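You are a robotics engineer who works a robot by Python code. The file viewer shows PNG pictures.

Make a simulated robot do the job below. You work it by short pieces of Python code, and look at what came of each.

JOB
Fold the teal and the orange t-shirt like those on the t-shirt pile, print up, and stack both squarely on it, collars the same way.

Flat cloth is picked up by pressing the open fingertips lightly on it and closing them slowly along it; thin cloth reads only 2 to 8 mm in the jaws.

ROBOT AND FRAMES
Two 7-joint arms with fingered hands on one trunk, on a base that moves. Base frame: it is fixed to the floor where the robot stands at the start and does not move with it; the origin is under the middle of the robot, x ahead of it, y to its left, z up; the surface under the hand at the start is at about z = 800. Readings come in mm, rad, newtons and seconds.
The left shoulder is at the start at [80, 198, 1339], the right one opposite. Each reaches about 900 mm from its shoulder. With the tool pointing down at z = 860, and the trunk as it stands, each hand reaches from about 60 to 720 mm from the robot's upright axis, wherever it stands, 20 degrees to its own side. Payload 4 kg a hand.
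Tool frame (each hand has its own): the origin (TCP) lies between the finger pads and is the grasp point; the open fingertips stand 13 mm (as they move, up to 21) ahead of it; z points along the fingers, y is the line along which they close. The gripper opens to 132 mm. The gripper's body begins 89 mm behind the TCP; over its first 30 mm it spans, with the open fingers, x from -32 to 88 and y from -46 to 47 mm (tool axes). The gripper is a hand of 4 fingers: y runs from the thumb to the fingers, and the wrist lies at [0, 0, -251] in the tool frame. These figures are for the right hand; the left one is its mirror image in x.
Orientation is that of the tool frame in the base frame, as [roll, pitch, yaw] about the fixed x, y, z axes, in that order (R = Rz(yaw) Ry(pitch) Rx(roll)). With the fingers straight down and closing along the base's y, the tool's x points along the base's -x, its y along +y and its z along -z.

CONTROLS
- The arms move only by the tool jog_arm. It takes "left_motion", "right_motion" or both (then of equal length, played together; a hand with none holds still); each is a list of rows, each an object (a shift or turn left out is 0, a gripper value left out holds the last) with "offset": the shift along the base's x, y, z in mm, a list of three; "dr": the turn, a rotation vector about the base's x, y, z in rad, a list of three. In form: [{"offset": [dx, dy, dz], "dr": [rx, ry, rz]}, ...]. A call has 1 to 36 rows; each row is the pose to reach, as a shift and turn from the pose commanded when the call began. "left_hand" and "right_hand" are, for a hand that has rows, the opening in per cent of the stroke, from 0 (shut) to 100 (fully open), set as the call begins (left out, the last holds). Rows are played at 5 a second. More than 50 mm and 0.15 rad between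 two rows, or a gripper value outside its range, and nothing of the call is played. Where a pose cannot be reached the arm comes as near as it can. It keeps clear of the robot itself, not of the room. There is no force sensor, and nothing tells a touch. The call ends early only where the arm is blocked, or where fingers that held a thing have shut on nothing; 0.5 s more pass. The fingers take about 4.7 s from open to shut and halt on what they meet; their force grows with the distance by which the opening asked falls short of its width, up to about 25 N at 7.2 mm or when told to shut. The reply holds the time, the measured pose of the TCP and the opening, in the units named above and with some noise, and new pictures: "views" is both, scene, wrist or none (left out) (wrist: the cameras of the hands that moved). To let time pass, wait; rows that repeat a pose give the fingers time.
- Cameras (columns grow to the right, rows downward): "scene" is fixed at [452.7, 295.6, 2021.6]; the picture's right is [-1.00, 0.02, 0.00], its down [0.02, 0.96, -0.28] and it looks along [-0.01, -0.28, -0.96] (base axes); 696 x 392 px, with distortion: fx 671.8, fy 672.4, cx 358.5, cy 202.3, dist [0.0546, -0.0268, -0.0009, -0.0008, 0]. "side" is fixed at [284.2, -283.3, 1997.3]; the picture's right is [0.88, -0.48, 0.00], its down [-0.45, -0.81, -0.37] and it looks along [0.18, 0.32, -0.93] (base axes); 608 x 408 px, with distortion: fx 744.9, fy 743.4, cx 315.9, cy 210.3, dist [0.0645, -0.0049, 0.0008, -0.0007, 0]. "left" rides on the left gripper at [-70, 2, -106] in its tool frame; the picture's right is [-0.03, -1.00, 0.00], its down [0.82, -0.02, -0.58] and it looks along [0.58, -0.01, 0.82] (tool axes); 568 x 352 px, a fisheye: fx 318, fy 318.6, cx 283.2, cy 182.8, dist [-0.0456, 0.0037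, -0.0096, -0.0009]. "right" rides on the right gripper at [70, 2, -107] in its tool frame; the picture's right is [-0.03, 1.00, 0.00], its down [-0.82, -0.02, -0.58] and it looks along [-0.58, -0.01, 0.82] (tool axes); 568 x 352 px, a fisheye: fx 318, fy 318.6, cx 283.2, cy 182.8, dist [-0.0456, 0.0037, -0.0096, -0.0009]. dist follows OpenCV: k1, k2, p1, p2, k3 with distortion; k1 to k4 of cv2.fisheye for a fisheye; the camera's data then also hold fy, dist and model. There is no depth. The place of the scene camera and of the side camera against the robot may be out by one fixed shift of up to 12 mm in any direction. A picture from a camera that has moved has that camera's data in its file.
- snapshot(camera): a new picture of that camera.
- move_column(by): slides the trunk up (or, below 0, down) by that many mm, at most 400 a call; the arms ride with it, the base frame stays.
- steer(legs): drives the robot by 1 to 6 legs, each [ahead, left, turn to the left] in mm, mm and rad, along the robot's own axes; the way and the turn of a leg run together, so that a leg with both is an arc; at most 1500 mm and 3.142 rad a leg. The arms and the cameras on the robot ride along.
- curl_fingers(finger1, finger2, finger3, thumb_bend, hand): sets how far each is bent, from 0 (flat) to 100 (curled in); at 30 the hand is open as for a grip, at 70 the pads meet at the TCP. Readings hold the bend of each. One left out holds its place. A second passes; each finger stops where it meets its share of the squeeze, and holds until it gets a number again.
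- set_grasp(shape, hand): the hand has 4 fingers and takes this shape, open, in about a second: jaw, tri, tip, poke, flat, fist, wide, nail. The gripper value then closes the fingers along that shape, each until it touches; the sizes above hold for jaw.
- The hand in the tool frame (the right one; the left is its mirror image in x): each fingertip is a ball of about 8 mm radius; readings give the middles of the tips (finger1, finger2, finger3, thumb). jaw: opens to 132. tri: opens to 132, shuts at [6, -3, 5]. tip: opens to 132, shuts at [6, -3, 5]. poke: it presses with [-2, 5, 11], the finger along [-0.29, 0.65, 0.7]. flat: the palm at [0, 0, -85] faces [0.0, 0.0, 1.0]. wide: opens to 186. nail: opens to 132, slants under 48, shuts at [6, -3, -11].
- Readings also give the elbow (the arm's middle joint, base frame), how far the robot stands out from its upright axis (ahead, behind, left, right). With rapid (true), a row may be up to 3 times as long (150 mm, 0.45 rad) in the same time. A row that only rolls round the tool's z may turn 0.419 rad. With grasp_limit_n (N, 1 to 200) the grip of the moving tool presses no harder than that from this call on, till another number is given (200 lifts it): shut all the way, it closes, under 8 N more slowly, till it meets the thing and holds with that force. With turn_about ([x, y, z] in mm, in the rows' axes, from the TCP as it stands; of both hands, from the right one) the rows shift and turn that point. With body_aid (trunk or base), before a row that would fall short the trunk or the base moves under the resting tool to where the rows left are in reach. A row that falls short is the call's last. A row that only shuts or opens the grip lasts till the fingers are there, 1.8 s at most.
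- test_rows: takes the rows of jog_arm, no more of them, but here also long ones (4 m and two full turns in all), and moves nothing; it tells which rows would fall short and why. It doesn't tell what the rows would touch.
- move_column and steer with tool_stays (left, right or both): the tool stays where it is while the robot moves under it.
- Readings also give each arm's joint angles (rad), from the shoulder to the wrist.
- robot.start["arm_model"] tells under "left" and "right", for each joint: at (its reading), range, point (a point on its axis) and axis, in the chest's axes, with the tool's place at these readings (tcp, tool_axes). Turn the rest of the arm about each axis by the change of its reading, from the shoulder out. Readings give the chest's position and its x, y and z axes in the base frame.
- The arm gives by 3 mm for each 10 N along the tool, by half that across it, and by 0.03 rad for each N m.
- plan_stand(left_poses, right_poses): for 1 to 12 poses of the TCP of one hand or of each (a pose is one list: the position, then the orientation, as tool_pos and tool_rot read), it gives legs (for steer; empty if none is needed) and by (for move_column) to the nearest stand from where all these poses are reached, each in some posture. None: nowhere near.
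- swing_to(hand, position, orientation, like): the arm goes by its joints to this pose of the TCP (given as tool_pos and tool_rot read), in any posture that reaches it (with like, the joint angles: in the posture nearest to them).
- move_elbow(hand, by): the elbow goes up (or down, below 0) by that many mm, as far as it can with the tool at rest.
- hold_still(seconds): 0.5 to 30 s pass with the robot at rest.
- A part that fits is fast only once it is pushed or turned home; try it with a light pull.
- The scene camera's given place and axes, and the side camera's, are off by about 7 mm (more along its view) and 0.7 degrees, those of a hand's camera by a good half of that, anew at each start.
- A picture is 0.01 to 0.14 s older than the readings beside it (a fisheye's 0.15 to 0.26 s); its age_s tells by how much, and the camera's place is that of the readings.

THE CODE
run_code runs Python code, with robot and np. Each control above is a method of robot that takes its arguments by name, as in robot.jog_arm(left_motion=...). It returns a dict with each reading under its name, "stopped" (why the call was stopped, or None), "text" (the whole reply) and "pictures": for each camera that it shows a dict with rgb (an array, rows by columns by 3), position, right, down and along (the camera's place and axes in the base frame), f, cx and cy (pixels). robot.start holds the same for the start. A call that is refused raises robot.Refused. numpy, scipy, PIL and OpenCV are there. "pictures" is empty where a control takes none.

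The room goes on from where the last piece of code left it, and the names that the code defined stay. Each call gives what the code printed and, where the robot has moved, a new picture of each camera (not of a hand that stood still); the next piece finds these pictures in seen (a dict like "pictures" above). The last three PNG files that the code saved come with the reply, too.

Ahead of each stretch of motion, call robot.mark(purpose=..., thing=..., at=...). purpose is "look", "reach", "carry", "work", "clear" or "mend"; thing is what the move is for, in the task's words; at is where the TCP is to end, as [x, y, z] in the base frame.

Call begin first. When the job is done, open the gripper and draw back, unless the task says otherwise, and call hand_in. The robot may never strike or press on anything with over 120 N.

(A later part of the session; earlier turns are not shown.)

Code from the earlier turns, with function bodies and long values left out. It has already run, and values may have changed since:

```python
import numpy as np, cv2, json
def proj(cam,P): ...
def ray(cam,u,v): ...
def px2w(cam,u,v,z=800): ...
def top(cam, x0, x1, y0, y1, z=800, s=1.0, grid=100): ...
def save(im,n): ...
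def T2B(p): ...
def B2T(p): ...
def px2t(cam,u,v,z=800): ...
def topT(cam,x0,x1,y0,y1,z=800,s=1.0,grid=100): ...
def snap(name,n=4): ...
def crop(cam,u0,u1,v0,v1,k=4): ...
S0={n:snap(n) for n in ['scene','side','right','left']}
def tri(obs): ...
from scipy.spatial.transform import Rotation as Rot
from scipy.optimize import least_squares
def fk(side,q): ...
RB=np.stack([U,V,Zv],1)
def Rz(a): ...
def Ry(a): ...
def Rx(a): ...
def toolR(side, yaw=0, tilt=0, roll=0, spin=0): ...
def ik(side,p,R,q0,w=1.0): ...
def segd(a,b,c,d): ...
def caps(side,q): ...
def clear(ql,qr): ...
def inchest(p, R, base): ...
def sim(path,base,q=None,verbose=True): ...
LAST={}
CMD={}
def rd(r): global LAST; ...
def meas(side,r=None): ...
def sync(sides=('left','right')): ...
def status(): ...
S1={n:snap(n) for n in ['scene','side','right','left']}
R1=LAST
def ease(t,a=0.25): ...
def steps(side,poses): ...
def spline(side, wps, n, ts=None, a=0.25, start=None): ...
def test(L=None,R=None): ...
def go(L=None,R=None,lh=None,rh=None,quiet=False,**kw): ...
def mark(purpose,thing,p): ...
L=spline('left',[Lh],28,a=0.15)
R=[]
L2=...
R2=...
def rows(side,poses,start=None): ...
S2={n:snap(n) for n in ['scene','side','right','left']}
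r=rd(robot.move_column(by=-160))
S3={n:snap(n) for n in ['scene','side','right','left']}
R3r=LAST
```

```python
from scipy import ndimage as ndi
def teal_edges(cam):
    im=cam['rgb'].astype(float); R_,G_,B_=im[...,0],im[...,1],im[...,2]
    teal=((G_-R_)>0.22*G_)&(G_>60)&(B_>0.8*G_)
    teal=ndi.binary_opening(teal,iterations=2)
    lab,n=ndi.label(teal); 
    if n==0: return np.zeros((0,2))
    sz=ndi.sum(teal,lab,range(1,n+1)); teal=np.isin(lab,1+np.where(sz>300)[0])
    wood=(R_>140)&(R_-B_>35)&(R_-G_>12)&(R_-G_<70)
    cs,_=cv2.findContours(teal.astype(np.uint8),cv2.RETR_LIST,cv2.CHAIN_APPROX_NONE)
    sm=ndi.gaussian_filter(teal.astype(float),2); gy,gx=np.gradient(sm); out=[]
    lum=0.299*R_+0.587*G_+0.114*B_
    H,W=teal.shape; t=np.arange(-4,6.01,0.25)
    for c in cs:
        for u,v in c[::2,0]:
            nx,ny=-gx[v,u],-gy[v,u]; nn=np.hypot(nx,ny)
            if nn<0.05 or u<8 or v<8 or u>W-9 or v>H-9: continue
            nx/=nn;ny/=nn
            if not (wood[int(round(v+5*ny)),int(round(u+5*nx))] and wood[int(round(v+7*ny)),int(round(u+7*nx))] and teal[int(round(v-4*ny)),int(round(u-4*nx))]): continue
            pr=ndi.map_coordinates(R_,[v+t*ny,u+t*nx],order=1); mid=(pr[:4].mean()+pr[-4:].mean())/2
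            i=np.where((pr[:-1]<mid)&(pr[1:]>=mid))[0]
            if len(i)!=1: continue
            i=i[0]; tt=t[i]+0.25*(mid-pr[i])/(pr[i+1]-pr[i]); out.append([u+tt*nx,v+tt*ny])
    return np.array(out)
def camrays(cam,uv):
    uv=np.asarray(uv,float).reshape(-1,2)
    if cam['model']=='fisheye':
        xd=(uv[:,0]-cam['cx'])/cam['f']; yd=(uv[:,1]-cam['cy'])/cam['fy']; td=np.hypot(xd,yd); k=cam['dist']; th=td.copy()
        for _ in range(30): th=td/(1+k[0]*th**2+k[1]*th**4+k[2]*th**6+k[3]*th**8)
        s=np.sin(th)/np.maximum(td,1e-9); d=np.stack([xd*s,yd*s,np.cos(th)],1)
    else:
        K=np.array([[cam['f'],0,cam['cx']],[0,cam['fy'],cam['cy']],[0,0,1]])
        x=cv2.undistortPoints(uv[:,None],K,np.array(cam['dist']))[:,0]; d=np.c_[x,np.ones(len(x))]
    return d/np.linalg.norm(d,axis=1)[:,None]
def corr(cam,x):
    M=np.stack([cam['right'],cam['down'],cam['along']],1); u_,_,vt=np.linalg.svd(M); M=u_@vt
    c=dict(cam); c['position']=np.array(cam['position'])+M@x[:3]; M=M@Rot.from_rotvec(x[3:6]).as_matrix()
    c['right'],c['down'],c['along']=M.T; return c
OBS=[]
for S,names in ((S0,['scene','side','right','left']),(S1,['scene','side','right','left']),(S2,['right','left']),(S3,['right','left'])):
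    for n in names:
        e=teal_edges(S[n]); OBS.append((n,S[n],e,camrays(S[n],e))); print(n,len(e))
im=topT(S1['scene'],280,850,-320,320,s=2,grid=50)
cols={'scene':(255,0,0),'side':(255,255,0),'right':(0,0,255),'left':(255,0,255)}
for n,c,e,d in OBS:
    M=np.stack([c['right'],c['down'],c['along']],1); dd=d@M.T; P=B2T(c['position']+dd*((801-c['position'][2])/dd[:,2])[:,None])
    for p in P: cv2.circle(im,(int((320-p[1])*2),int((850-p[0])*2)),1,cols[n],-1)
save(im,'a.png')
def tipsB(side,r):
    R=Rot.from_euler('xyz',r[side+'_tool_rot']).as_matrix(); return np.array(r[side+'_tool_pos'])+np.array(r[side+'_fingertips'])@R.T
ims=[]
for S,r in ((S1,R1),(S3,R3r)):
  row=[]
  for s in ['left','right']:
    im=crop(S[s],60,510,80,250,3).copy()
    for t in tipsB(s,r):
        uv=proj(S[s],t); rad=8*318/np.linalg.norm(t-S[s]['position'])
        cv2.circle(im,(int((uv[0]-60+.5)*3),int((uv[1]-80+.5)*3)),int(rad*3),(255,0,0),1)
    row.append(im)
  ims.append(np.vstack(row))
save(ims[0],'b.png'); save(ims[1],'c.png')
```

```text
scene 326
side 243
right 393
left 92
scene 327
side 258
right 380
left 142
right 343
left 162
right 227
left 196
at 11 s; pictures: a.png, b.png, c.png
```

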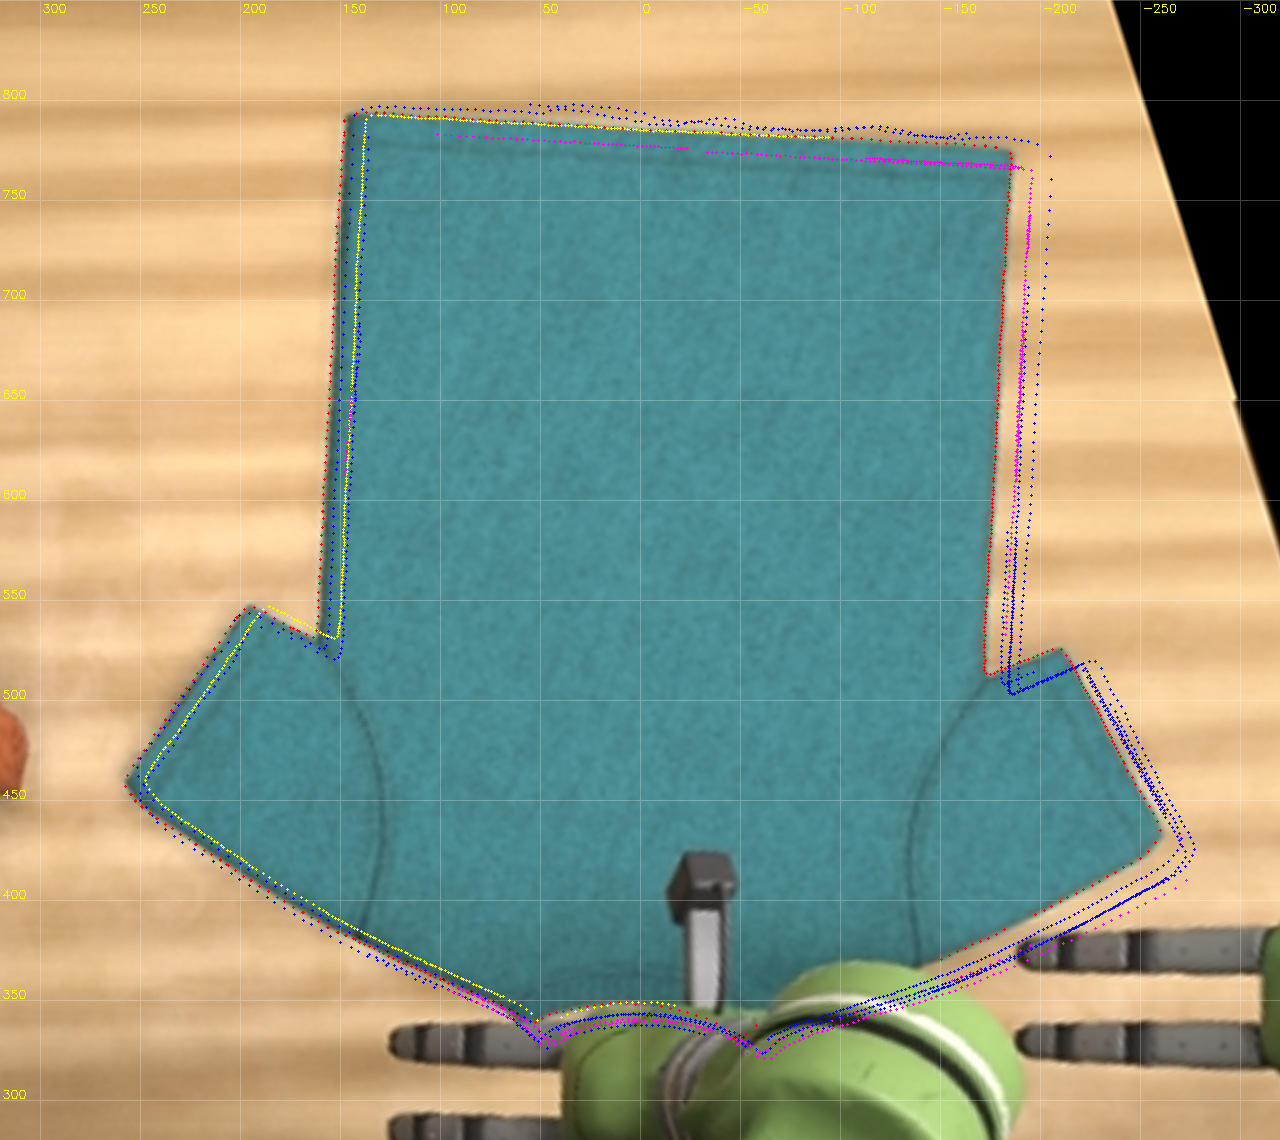

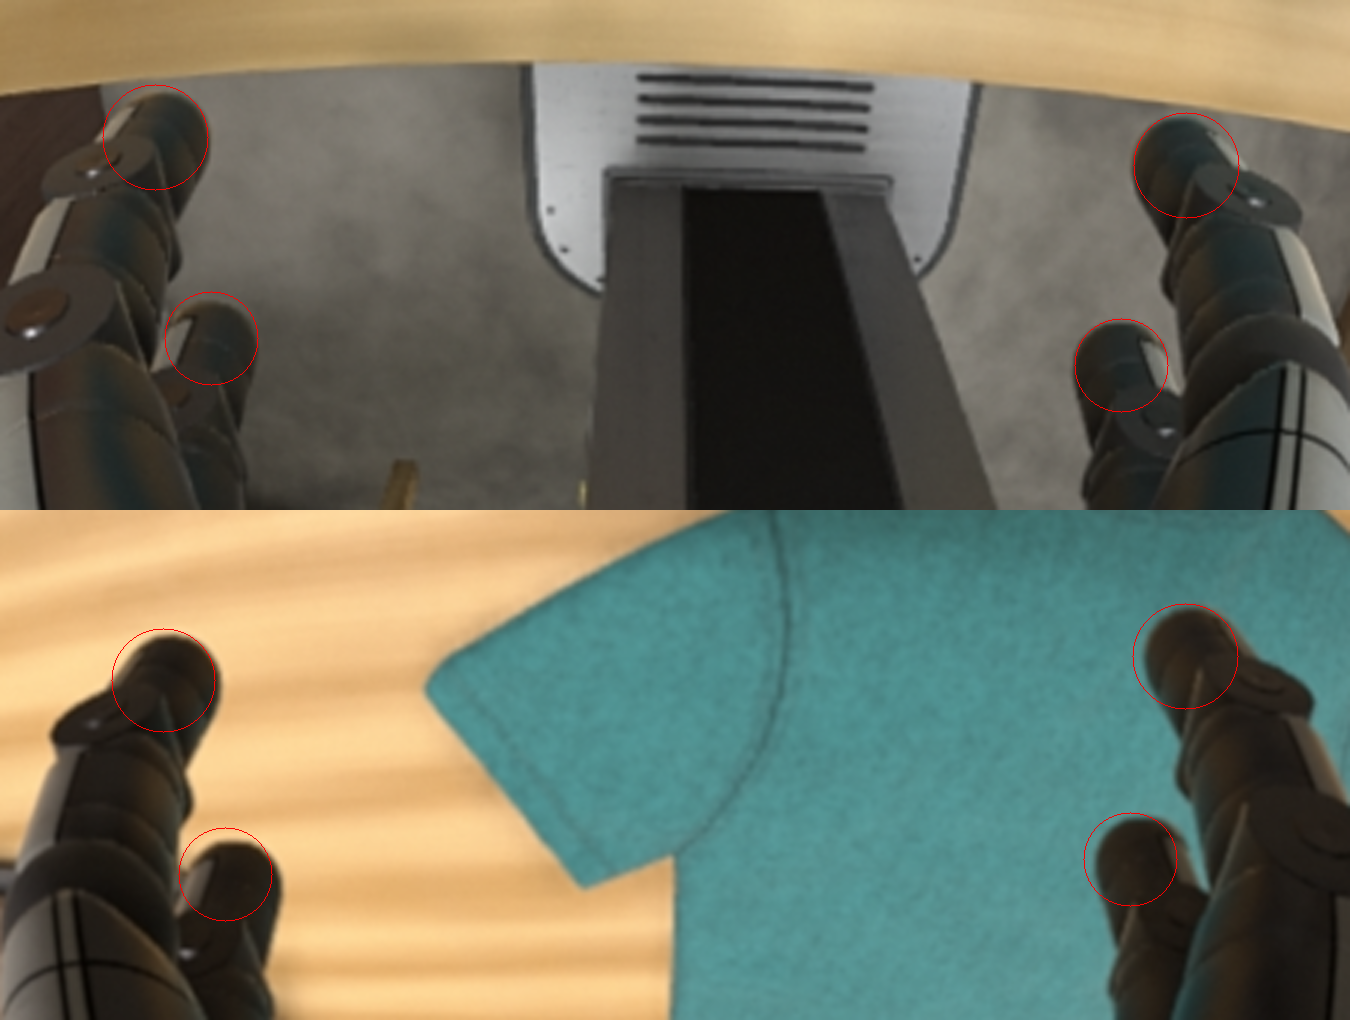

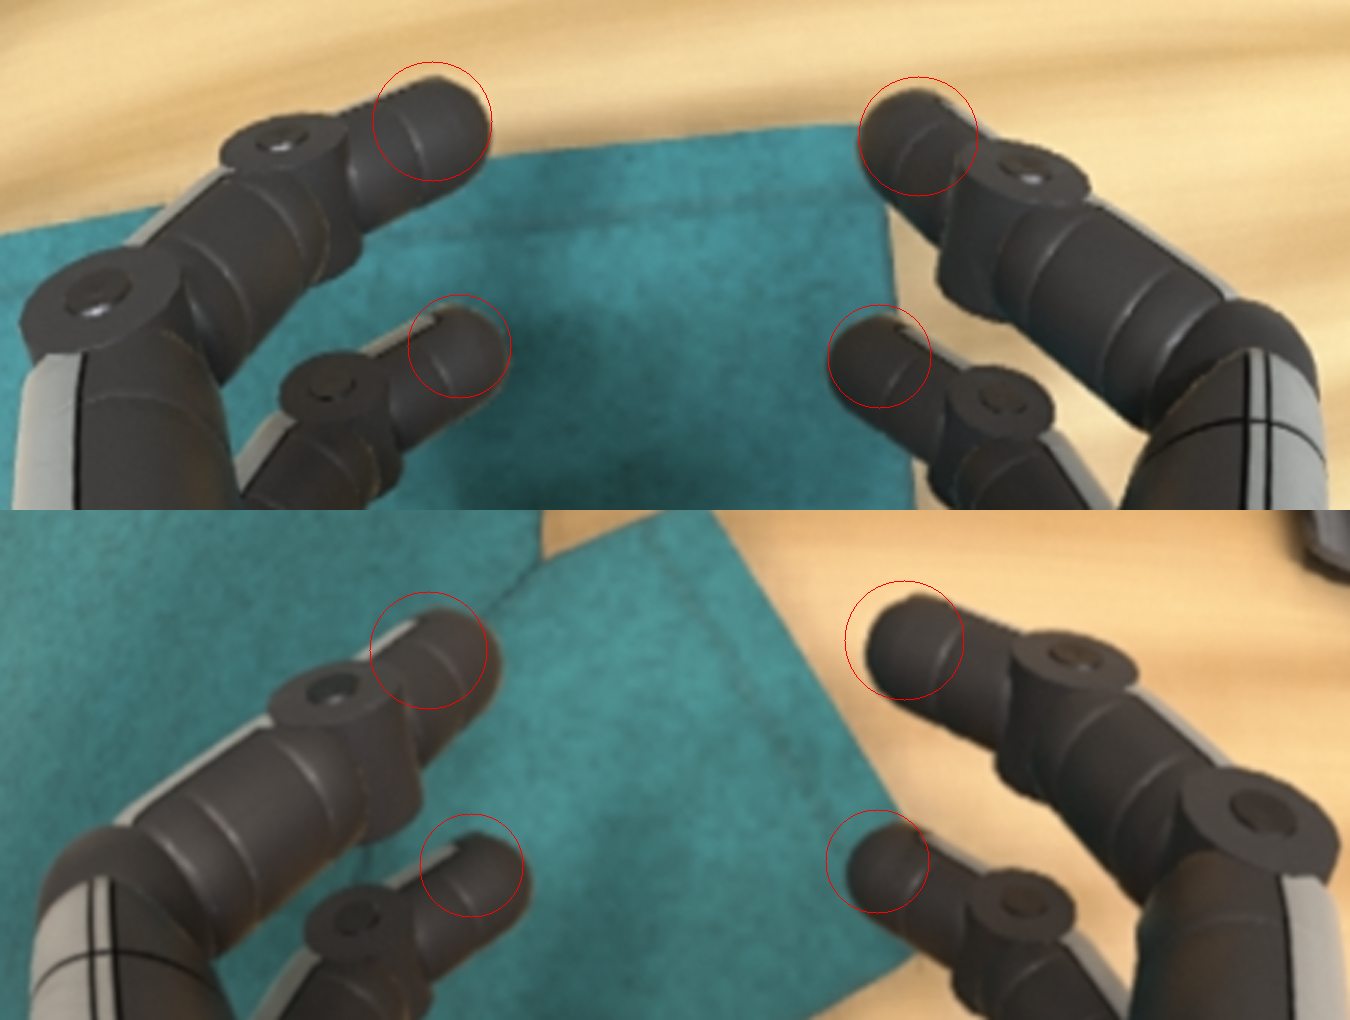

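```python
TIPS=[]
def addtips(side,S,r,pts,yo):
    T=tipsB(side,r); uv=proj(S[side],T)
    for X,Y in pts:
        o=np.array([60+X/3-.5,80+(Y-yo)/3-.5]); i=np.argmin(np.linalg.norm(uv-o,axis=1)); TIPS.append((side,S[side],T[i],o))
addtips('left',S1,R1,[(159,143),(212,348),(1184,167),(1121,367)],0)
addtips('right',S1,R1,[(171,685),(234,888),(1195,660),(1142,864)],510)
addtips('left',S3,R3r,[(436,131),(459,354),(915,143),(877,362)],0)
addtips('right',S3,R3r,[(444,665),(484,881),(921,650),(895,872)],510)
# symmetric outline in shirt coordinates (s,w)
half0=np.array([[452,166],[188,166.5],[203,203],[114,260],[104,252],[72,198],[43,137],[10,64],[0,54],[9,38],[13,20]],float)
def outline(x):
    u0,v0,a=x[:3]; h=x[3:25].reshape(-1,2); pts=np.vstack([h,[[x[25],0]],h[::-1]*[1,-1]])
    return np.c_[u0+pts[:,0]*np.cos(a)-pts[:,1]*np.sin(a), v0+pts[:,0]*np.sin(a)+pts[:,1]*np.cos(a)]
def polyd(P,poly):
    a=poly; b=np.roll(poly,-1,0); ab=b-a
    t=np.clip(((P[:,None]-a)*ab).sum(-1)/(ab*ab).sum(-1),0,1); dd=P[:,None]-(a+t[...,None]*ab); d=np.linalg.norm(dd,axis=-1); i=d.argmin(1); k=np.arange(len(P))
    return d[k,i]*np.sign(ab[i,0]*dd[k,i,1]-ab[i,1]*dd[k,i,0])
names=['scene','side','left','right']
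def resid(x):
    cx={n:x[6*i:6*i+6] for i,n in enumerate(names)}; z=x[24]; poly=outline(x[25:51]); out=[]
    for j,(n,c,e,d) in enumerate(OBS):
        pe=x[51+6*j:57+6*j]
        c=corr(c,cx[n]+pe); M=np.stack([c['right'],c['down'],c['along']],1); dd=d@M.T; k=(z-c['position'][2])/dd[:,2]
        P=B2T(c['position']+dd*k[:,None]); pix=k/c['f']/np.abs(dd[:,2])
        out.append(polyd(P[:,:2],poly)/pix/2.5)
        out.append(pe/([.5]*3+[.002]*3 if n in('left','right') else [.01]*3+[1e-5]*3))
    for n,c,T,o in TIPS: out.append((proj(corr(c,cx[n]),T)-o)/1.5)
    for n in names: out.append(cx[n]/(np.array([8,8,12,.012,.012,.012]) if n in('scene','side') else np.array([2.5,2.5,2.5,.006,.006,.006])))
    out.append((x[28:50]-half0.ravel())/10)
    return np.concatenate(out)
x0=np.r_[np.zeros(24),802,325,-5,-0.052,half0.ravel(),14,np.zeros(6*len(OBS))]
sc=np.r_[np.tile([1,1,1,.002,.002,.002],4),1,1,1,.002,np.ones(23),np.tile([1,1,1,.002,.002,.002],len(OBS))]
sol=least_squares(resid,x0,x_scale=sc,loss='soft_l1',max_nfev=30)
x=sol.x; cov=np.linalg.pinv(sol.jac.T@sol.jac)
CAL={n:x[6*i:6*i+6] for i,n in enumerate(names)}
for n in names: print(n,np.round(CAL[n],4))
print('z',x[24],np.sqrt(cov[24,24]),'pose',x[25:28],np.degrees(x[27])); print(x[28:50].reshape(-1,2).round(1),x[50]); print(np.sqrt(np.mean(sol.fun**2)))
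TEAL=x[25:51].copy(); print(outline(TEAL).round(0))
```

```text
scene [ 3.8378e+00 -3.9653e+00  4.8722e+00  3.1000e-03  4.8000e-03  4.8000e-03]
side [-2.2823e+00 -1.1470e-01 -4.4884e+00 -3.0000e-04 -3.4000e-03  5.9000e-03]
left [-5.700e-02 -8.880e-01 -5.775e-01 -6.000e-04  8.000e-04  2.000e-04]
right [-1.9038e+00 -5.1150e-01  9.8850e-01  6.0000e-03  1.0000e-04 -3.0000e-04]
z 802.5313092592203 0.9820232275604192 pose [ 3.24516587e+02 -5.43532025e+00 -5.57743071e-02] -3.19563240172885
[[4.521e+02 1.661e+02]
 [1.878e+02 1.667e+02]
 [2.057e+02 2.031e+02]
 [1.146e+02 2.605e+02]
 [1.031e+02 2.523e+02]
 [6.810e+01 1.950e+02]
 [4.230e+01 1.449e+02]
 [1.080e+01 6.490e+01]
 [1.000e-01 5.340e+01]
 [8.700e+00 4.170e+01]
 [1.460e+01 1.990e+01]] 16.244584362539275
0.3491703334502424
[[ 785.  135.]
 [ 521.  150.]
 [ 541.  186.]
 [ 453.  248.]
 [ 441.  241.]
 [ 403.  185.]
 [ 375.  137.]
 [ 339.   59.]
 [ 328.   48.]
 [ 336.   36.]
 [ 340.   14.]
 [ 341.   -6.]
 [ 338.  -26.]
 [ 331.  -48.]
 [ 322.  -59.]
 [ 332.  -71.]
 [ 359. -152.]
 [ 382. -204.]
 [ 413. -263.]
 [ 424. -272.]
 [ 519. -220.]
 [ 503. -182.]
 [ 767. -196.]]
at 11 s; pictures: none, as the robot has not moved
```

```python
_snap=snap
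def snap(name,n=4): return corr(_snap(name,n),CAL[name])
def snaps(ns=('scene','side','left','right'),n=3): return {k:snap(k,n) for k in ns}
SH=list(TEAL[:3])
def S2T(s,w,z=802.5,sh=None):
    u0,v0,a=sh or SH; return np.array([u0+s*np.cos(a)-w*np.sin(a),v0+s*np.sin(a)+w*np.cos(a),z])
def PP(side): return np.array([18. if side=='left' else -18.,0,5])
def pose(side,P,R): return (np.array(P,float)-R@PP(side),R)   # P: middle of the lower fingertip pair
def pinchpt(side,pr=None):
    p,R=pr or meas(side); return p+R@PP(side)
RL=toolR('left',-8,38); RR=toolR('right',0,42)
PL=S2T(430,-136,809); PR=S2T(125,-221,809)
up=np.array([0,0,1.])
L=spline('left',[pose('left',PL+18*up,RL),pose('left',PL,RL)],9,ts=[0,.55,1])
R=spline('right',[pose('right',PR+18*up,RR),pose('right',PR,RR)],9,ts=[0,.55,1])
test(L,R)
r=go(L,R,lh=29,rh=29)
for s in ['left','right']: print(s,B2T(tipsB(s,r)).round(1).tolist())
```

```text
every row is in reach
t 13.4 stopped stopped in row 6 (right hand): the arm was blocked; the commanded pose is now the measured one base [-1.0, 0.7, -0.342] chest [1.9, -2.1, 1173.3]
left [ 756.5 -165.2  847.3] err [-0.8  1.5 23.3] rot err [ 0.006  0.008 -0.006] gap 38.0 bend [58.0, 58.0, 58.0, 58.0] q [-0.56  1.01  0.2   0.44  2.5   1.25 -1.42] elbow [ 346.   25. 1059.]
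right [ 446.6 -227.8  848. ] err [-0.5  5.3 23.2] rot err [0.003 0.005 0.01 ] gap 37.2 bend [58.0, 58.0, 58.0, 59.0] q [ 0.13 -1.04  1.19  1.9   2.78  1.59 -2.18] elbow [  -7. -187.  927.]
!! ['stopped in row 6 (right hand): the arm was blocked; the commanded pose is now the measured one']
left [[777.9, -140.6, 853.5], [749.7, -137.2, 831.5], [742.0, -190.0, 831.4], [770.1, -193.8, 853.6]]
right [[463.7, -254.5, 856.3], [436.8, -255.0, 832.1], [436.5, -200.5, 832.5], [462.9, -200.2, 855.6]]
at 13 s; pictures: scene, right, left, side
```

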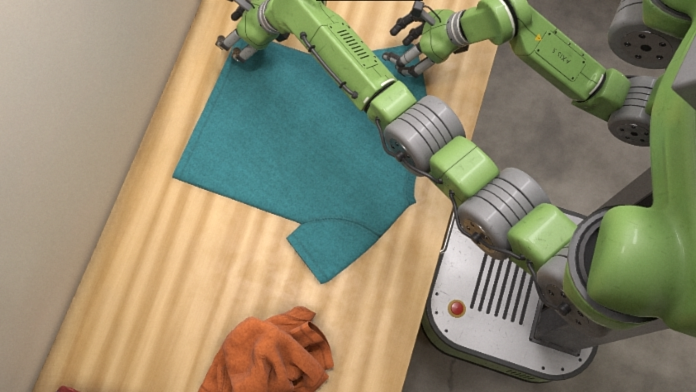

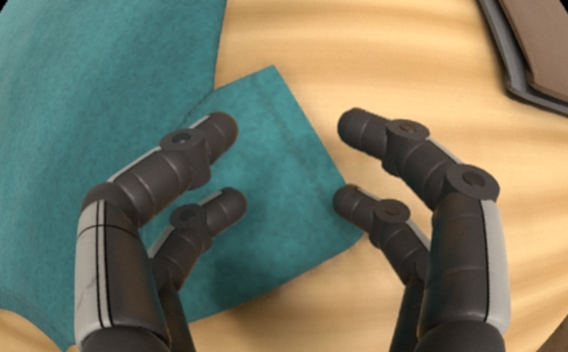

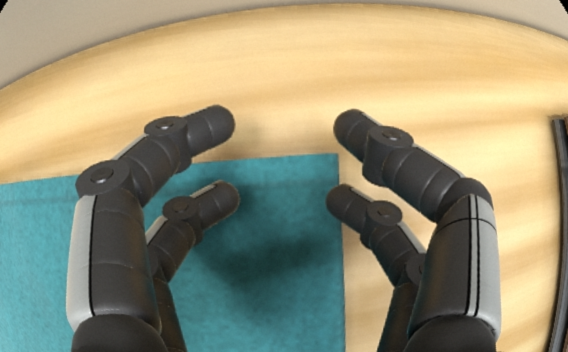

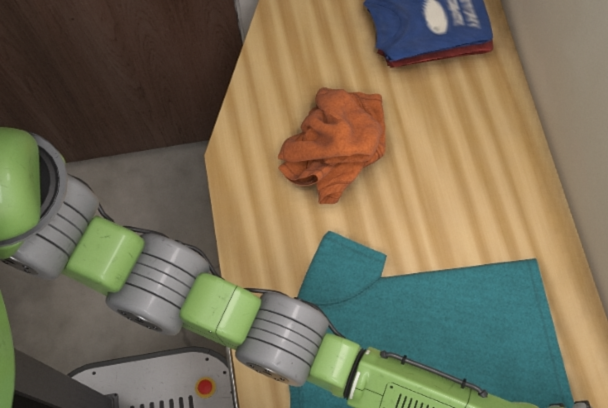

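```python
print(r['text'])
for p,_ in R: print(p.round(1))
for nm,rr in (('start',robot.start),('hover',R3r),('now',r)):
    print(nm,fk('right',rr['right_joint angles'])[2][[2,3,5]].round().tolist(),fk('left',rr['left_joint angles'])[2][[2,3,5]].round().tolist())
S4=snaps()
save(crop(S4['scene'],380,696,0,240,4),'a.png')
save(crop(S1['scene'],380,696,0,392,3),'b.png')
```

```text
time_s: 13.4
left_tool_pos: [664.6, -397.3, 847.3]
left_tool_rot: [3.136, 0.655, 2.669]
left_finger_gap: 38.0
left_shape: jaw
left_bend: [58.0, 58.0, 58.0, 58.0]
left_fingertips: [[-17.7, 27.5, 5.9], [18.2, 26.7, 6.1], [18.1, -26.7, 6.0], [-17.9, -26.3, 5.6]]
left_joint angles: [-0.557, 1.012, 0.201, 0.44, 2.496, 1.25, -1.419]
left_elbow: [336.0, -86.0, 1059.0]
right_tool_pos: [350.9, -358.0, 848.0]
right_tool_rot: [-3.138, -0.728, -0.316]
right_finger_gap: 37.2
right_shape: jaw
right_bend: [58.0, 58.0, 58.0, 59.0]
right_fingertips: [[18.2, 26.9, 5.0], [-18.0, 27.2, 5.1], [-17.7, -27.3, 5.1], [17.4, -27.4, 5.4]]
right_joint angles: [0.127, -1.037, 1.187, 1.902, 2.78, 1.587, -2.185]
right_elbow: [-66.0, -175.0, 927.0]
left joints allow a turn about the tool's z of: [1.571, -4.363]
right joints allow a turn about the tool's z of: [5.236, -0.698]
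trunk travel left (down, up): [-583.0, 257.0]
robot x, y, heading: [-1.0, 0.7, -0.342]
stands out: [790.0, 280.0, 290.0, 280.0]
chest position: [1.9, -2.1, 1173.3]
chest axes: [[0.9413, -0.3374, -0.0021], [0.3374, 0.9414, 0.0011], [0.0016, -0.0018, 1.0]]
stopped in row 6 (right hand): the arm was blocked; the commanded pose is now the measured one
[ 439.8 -216.2  873.6]
[ 441.9 -221.1  866.8]
[ 444.6 -227.5  857.5]
[ 446.5 -231.8  849.1]
[ 447.  -233.1  841.6]
[ 447.  -233.1  835. ]
[ 447.  -233.1  829.2]
[ 447.  -233.1  825.8]
[ 447.  -233.1  824.8]
start [[-66.0, -209.0, -83.0], [59.0, -199.0, -200.0], [344.0, -176.0, -88.0]] [[-58.0, 264.0, -70.0], [45.0, 214.0, -198.0], [303.0, 90.0, -87.0]]
hover [[-71.0, -189.0, -75.0], [-8.0, -193.0, -235.0], [273.0, -208.0, -111.0]] [[177.0, 139.0, -123.0], [322.0, 52.0, -151.0], [581.0, -104.0, -100.0]]
now [[-64.0, -179.0, -85.0], [-4.0, -187.0, -246.0], [281.0, -223.0, -136.0]] [[200.0, 122.0, -89.0], [344.0, 33.0, -114.0], [605.0, -130.0, -124.0]]
at 13 s; pictures: a.png, b.png
```

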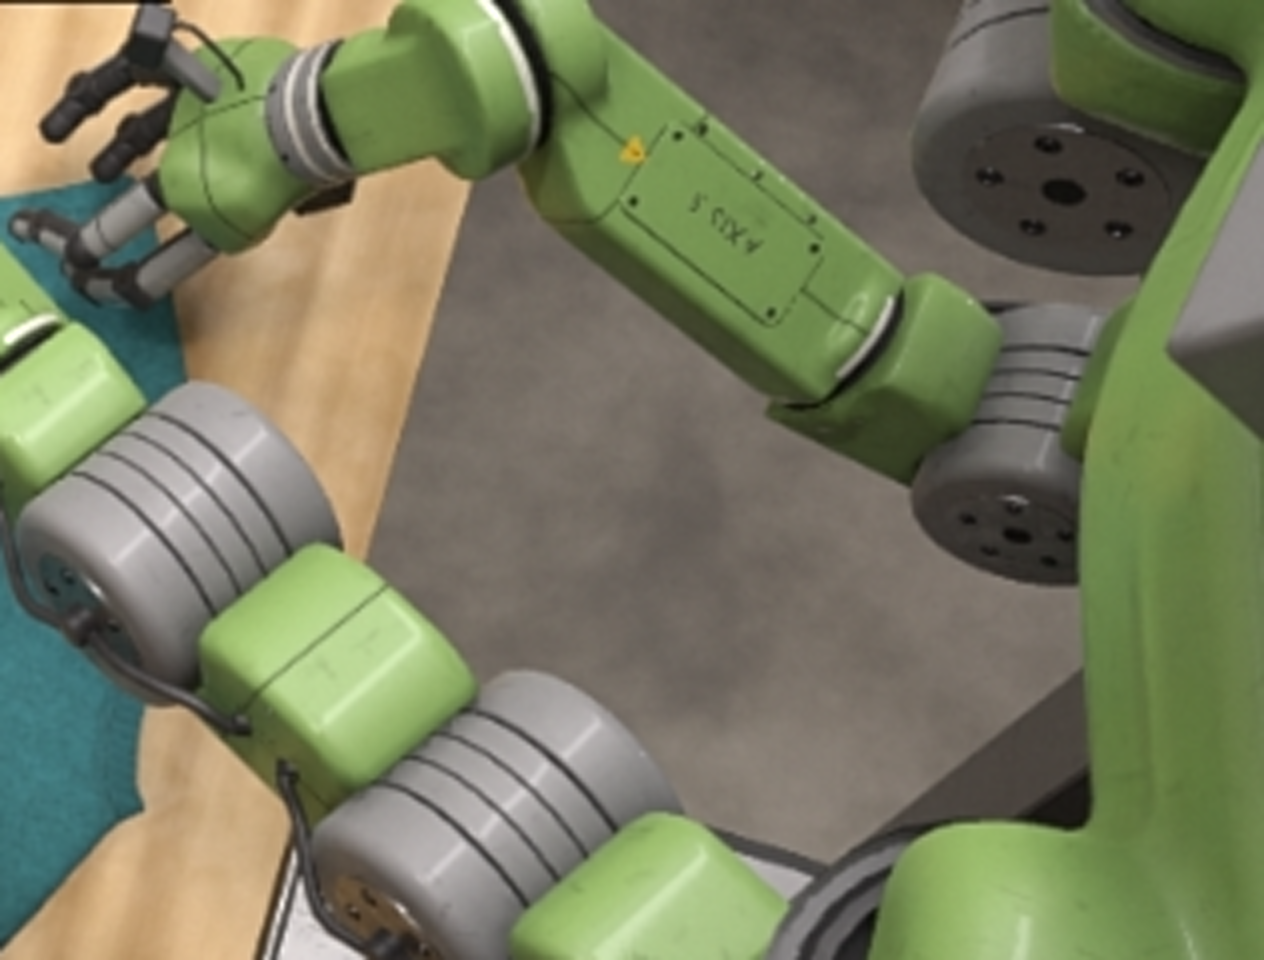

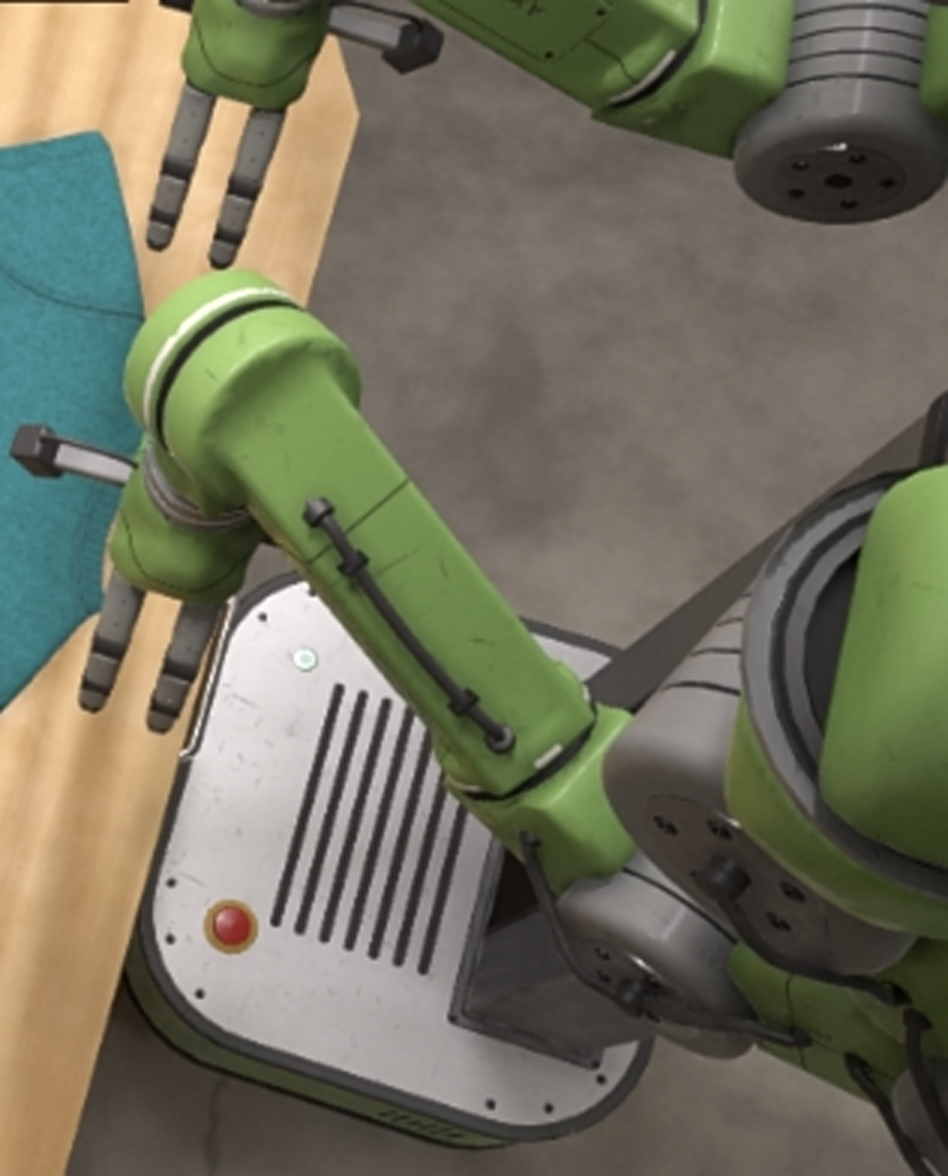

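```python
r=rd(robot.move_elbow(hand='right',by=-60)); sync(['right']); status()
print(fk('right',r['right_joint angles'])[2][[2,3,5]].round().tolist())
RR=toolR('right',-7,42); PL=S2T(430,-137,809)
L=spline('left',[pose('left',PL,RL)],6,a=0.3)
R=spline('right',[pose('right',PR,RR)],6,a=0.3)
test(L,R)
r=go(L,R)
for s in ['left','right']: print(s,B2T(tipsB(s,r)).round(1).tolist(),r[s+'_fingertips'])
print(fk('right',r['right_joint angles'])[2][[2,3,5]].round().tolist())
```

```text
t 14.4 stopped None base [-1.0, 0.7, -0.342] chest [1.8, -2.0, 1169.9]
left [ 756.3 -165.3  847.6] err [-0.2 -0.1  0.3] rot err [0.    0.    0.001] gap 38.0 bend [58.0, 58.0, 58.0, 58.0] q [-0.56  1.01  0.21  0.44  2.49  1.26 -1.43] elbow [ 345.   25. 1056.]
right [ 446.6 -227.9  847.6] err [0. 0. 0.] rot err [0. 0. 0.] gap 37.2 bend [58.0, 58.0, 58.0, 59.0] q [ 0.13 -1.03  1.18  1.91  2.77  1.61 -2.19] elbow [  -5. -187.  923.]
[[-63.0, -179.0, -87.0], [-2.0, -187.0, -247.0], [281.0, -223.0, -133.0]]
every row is in reach
t 15.9 stopped None base [-1.0, 0.7, -0.342] chest [1.1, -1.4, 1166.6]
left [ 756.7 -167.4  826.4] err [-0.5  0.4  2.4] rot err [ 0.001 -0.004 -0.007] gap 38.0 bend [58.0, 58.0, 58.0, 58.0] q [-0.56  1.02  0.21  0.36  2.51  1.16 -1.36] elbow [ 347.   23. 1056.]
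right [ 446.4 -233.4  826.5] err [-0.5  0.9  1.7] rot err [ 0.004 -0.004  0.003] gap 37.2 bend [58.0, 58.0, 58.0, 59.0] q [ 0.05 -0.96  1.05  1.95  2.65  1.56 -1.98] elbow [ -10. -193.  906.]
left [[778.0, -142.8, 832.7], [750.2, -139.4, 810.4], [742.4, -192.2, 810.5], [770.1, -196.0, 833.0]] [[-17.7, 27.5, 5.9], [18.2, 26.7, 6.1], [18.1, -26.7, 6.0], [-17.9, -26.3, 5.6]]
right [[460.0, -262.1, 834.9], [433.4, -259.2, 810.5], [440.1, -205.1, 810.9], [466.1, -208.2, 834.3]] [[18.2, 26.9, 5.0], [-18.0, 27.2, 5.1], [-17.7, -27.3, 5.1], [17.4, -27.4, 5.4]]
[[-58.0, -191.0, -96.0], [-6.0, -193.0, -260.0], [281.0, -207.0, -153.0]]
at 16 s; pictures: scene, right, left, side
```

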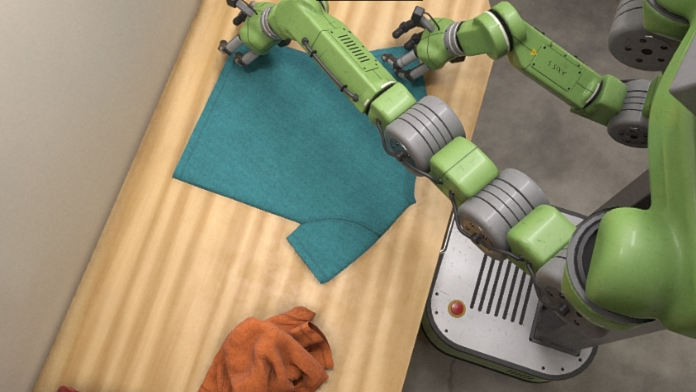

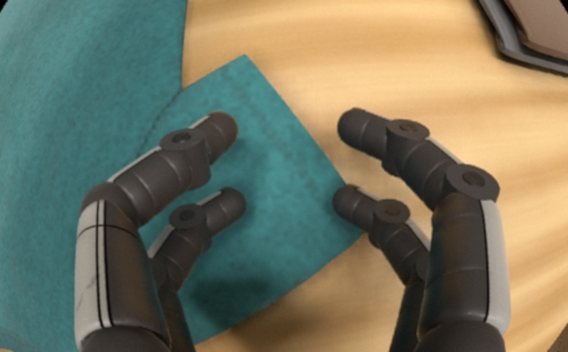

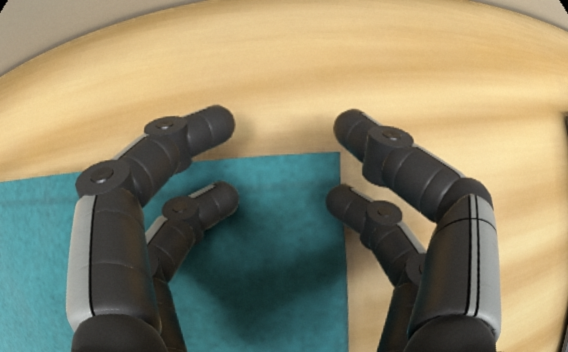

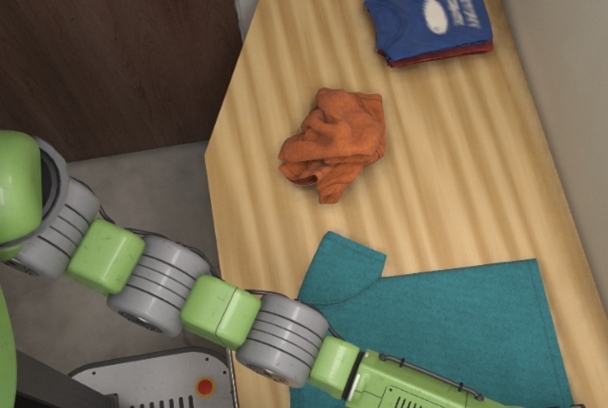

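```python
def closepath(side,shift,n=7,hold=2,dz=0):
    p,R=CMD[side]; sh=np.array(shift,float)
    return [(p+sh*min(1,(i+1)/(n-1))+up*dz*min(1,(i+1)/(n-1)),R) for i in range(n+hold)]
def ydir(side):
    y=CMD[side][1][:,1].copy(); y[2]=0; y/=np.linalg.norm(y); return y*np.sign(y[1])
r=go(closepath('left',14*ydir('left')),closepath('right',14*ydir('right')),lh=0,rh=0)
for s in ['left','right']: print(s,B2T(tipsB(s,r)).round(1).tolist(),r[s+'_fingertips'])
```

```text
t 18.1 stopped None base [-1.0, 0.7, -0.342] chest [0.6, -1.2, 1163.3]
left [ 758.5 -154.4  826.9] err [-0.6 -0.5  2.9] rot err [-0.    -0.005 -0.006] gap 0.0 bend [70.0, 69.0, 70.0, 70.0] q [-0.54  0.95  0.3   0.37  2.52  1.19 -1.4 ] elbow [ 345.   32. 1047.]
right [ 448.2 -220.   827.5] err [-0.5  0.4  2.7] rot err [ 0.004 -0.005  0.001] gap 0.0 bend [69.0, 69.0, 69.0, 70.0] q [-0.02 -0.92  1.02  1.97  2.59  1.6  -1.94] elbow [  -5. -199.  898.]
left [[776.3, -150.9, 833.1], [749.5, -144.1, 810.5], [748.4, -159.7, 809.7], [775.4, -159.9, 834.2]] [[-17.3, 6.1, 5.7], [18.4, 8.9, 6.4], [17.9, -6.7, 7.8], [-18.2, -3.0, 5.1]]
right [[464.0, -230.0, 834.4], [438.6, -226.8, 810.2], [440.5, -209.7, 809.9], [467.0, -218.2, 834.2]] [[17.2, 8.0, 6.3], [-18.0, 8.0, 7.0], [-18.4, -9.2, 7.1], [18.2, -4.0, 7.5]]
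at 19 s; pictures: scene, right, left, side
```

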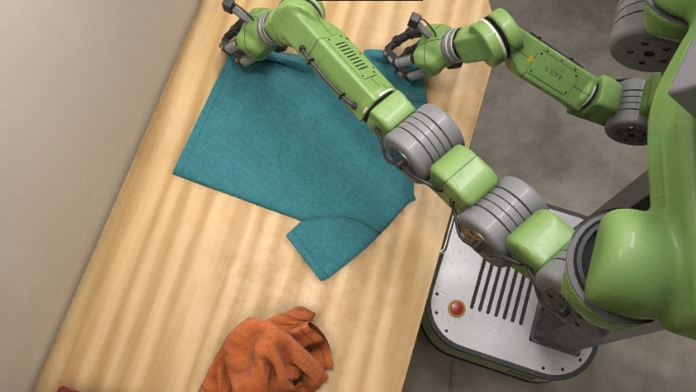

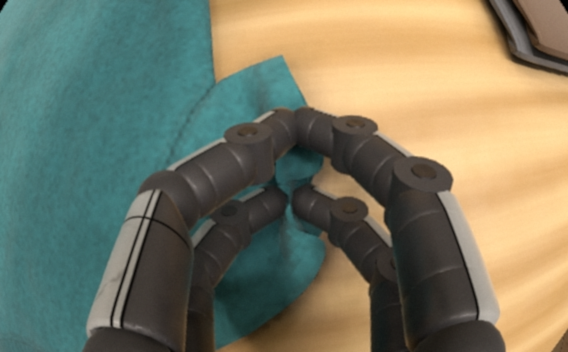

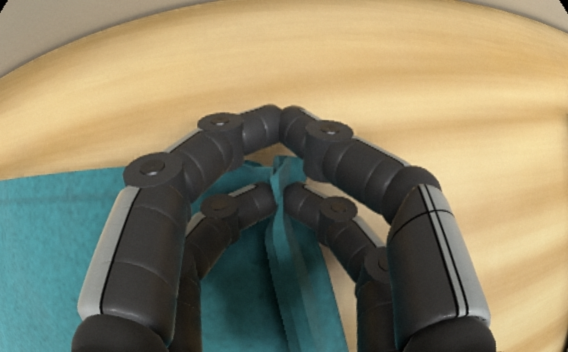

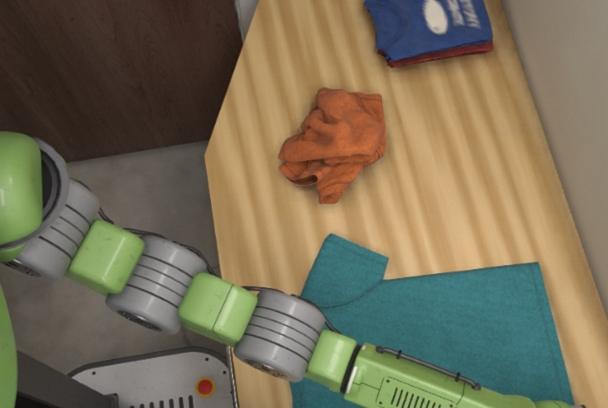

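```python
S5=snaps()
save(np.vstack([crop(S5['left'],170,410,100,280,4),crop(S5['right'],170,410,90,270,4)]),'a.png')
def edgesT(c,z=802.5,fn=teal_edges):
    e=fn(c); d=camrays(c,e); M=np.stack([c['right'],c['down'],c['along']],1); dd=d@M.T
    return B2T(c['position']+dd*((z-c['position'][2])/dd[:,2])[:,None])
E=np.vstack([edgesT(S5['scene']),edgesT(S5['side'])]); E=E[E[:,1]>-60]
f=lambda y: polyd(E[:,:2],outline(np.r_[y,TEAL[3:]]))
so=least_squares(f,TEAL[:3],loss='soft_l1',x_scale=[1,1,.003]); print(so.x,np.degrees(so.x[2])); SH=list(so.x)
def T2S(p,sh=None):
    u0,v0,a=sh or SH; d=np.array(p[:2])-[u0,v0]; return np.array([d[0]*np.cos(a)+d[1]*np.sin(a),-d[0]*np.sin(a)+d[1]*np.cos(a)])
for s in ['left','right']: print(s,T2S(pinchpt(s)))
save(topT(S5['scene'],280,850,-320,320,z=802.5,s=2,grid=50),'b.png')
```

```text
[ 3.26081956e+02 -1.01154407e+01 -5.88098917e-02] -3.3695585903787517
left [ 429.19022803 -117.66551782]
right [ 124.25398168 -201.60603564]
at 28 s; pictures: a.png, b.png
```

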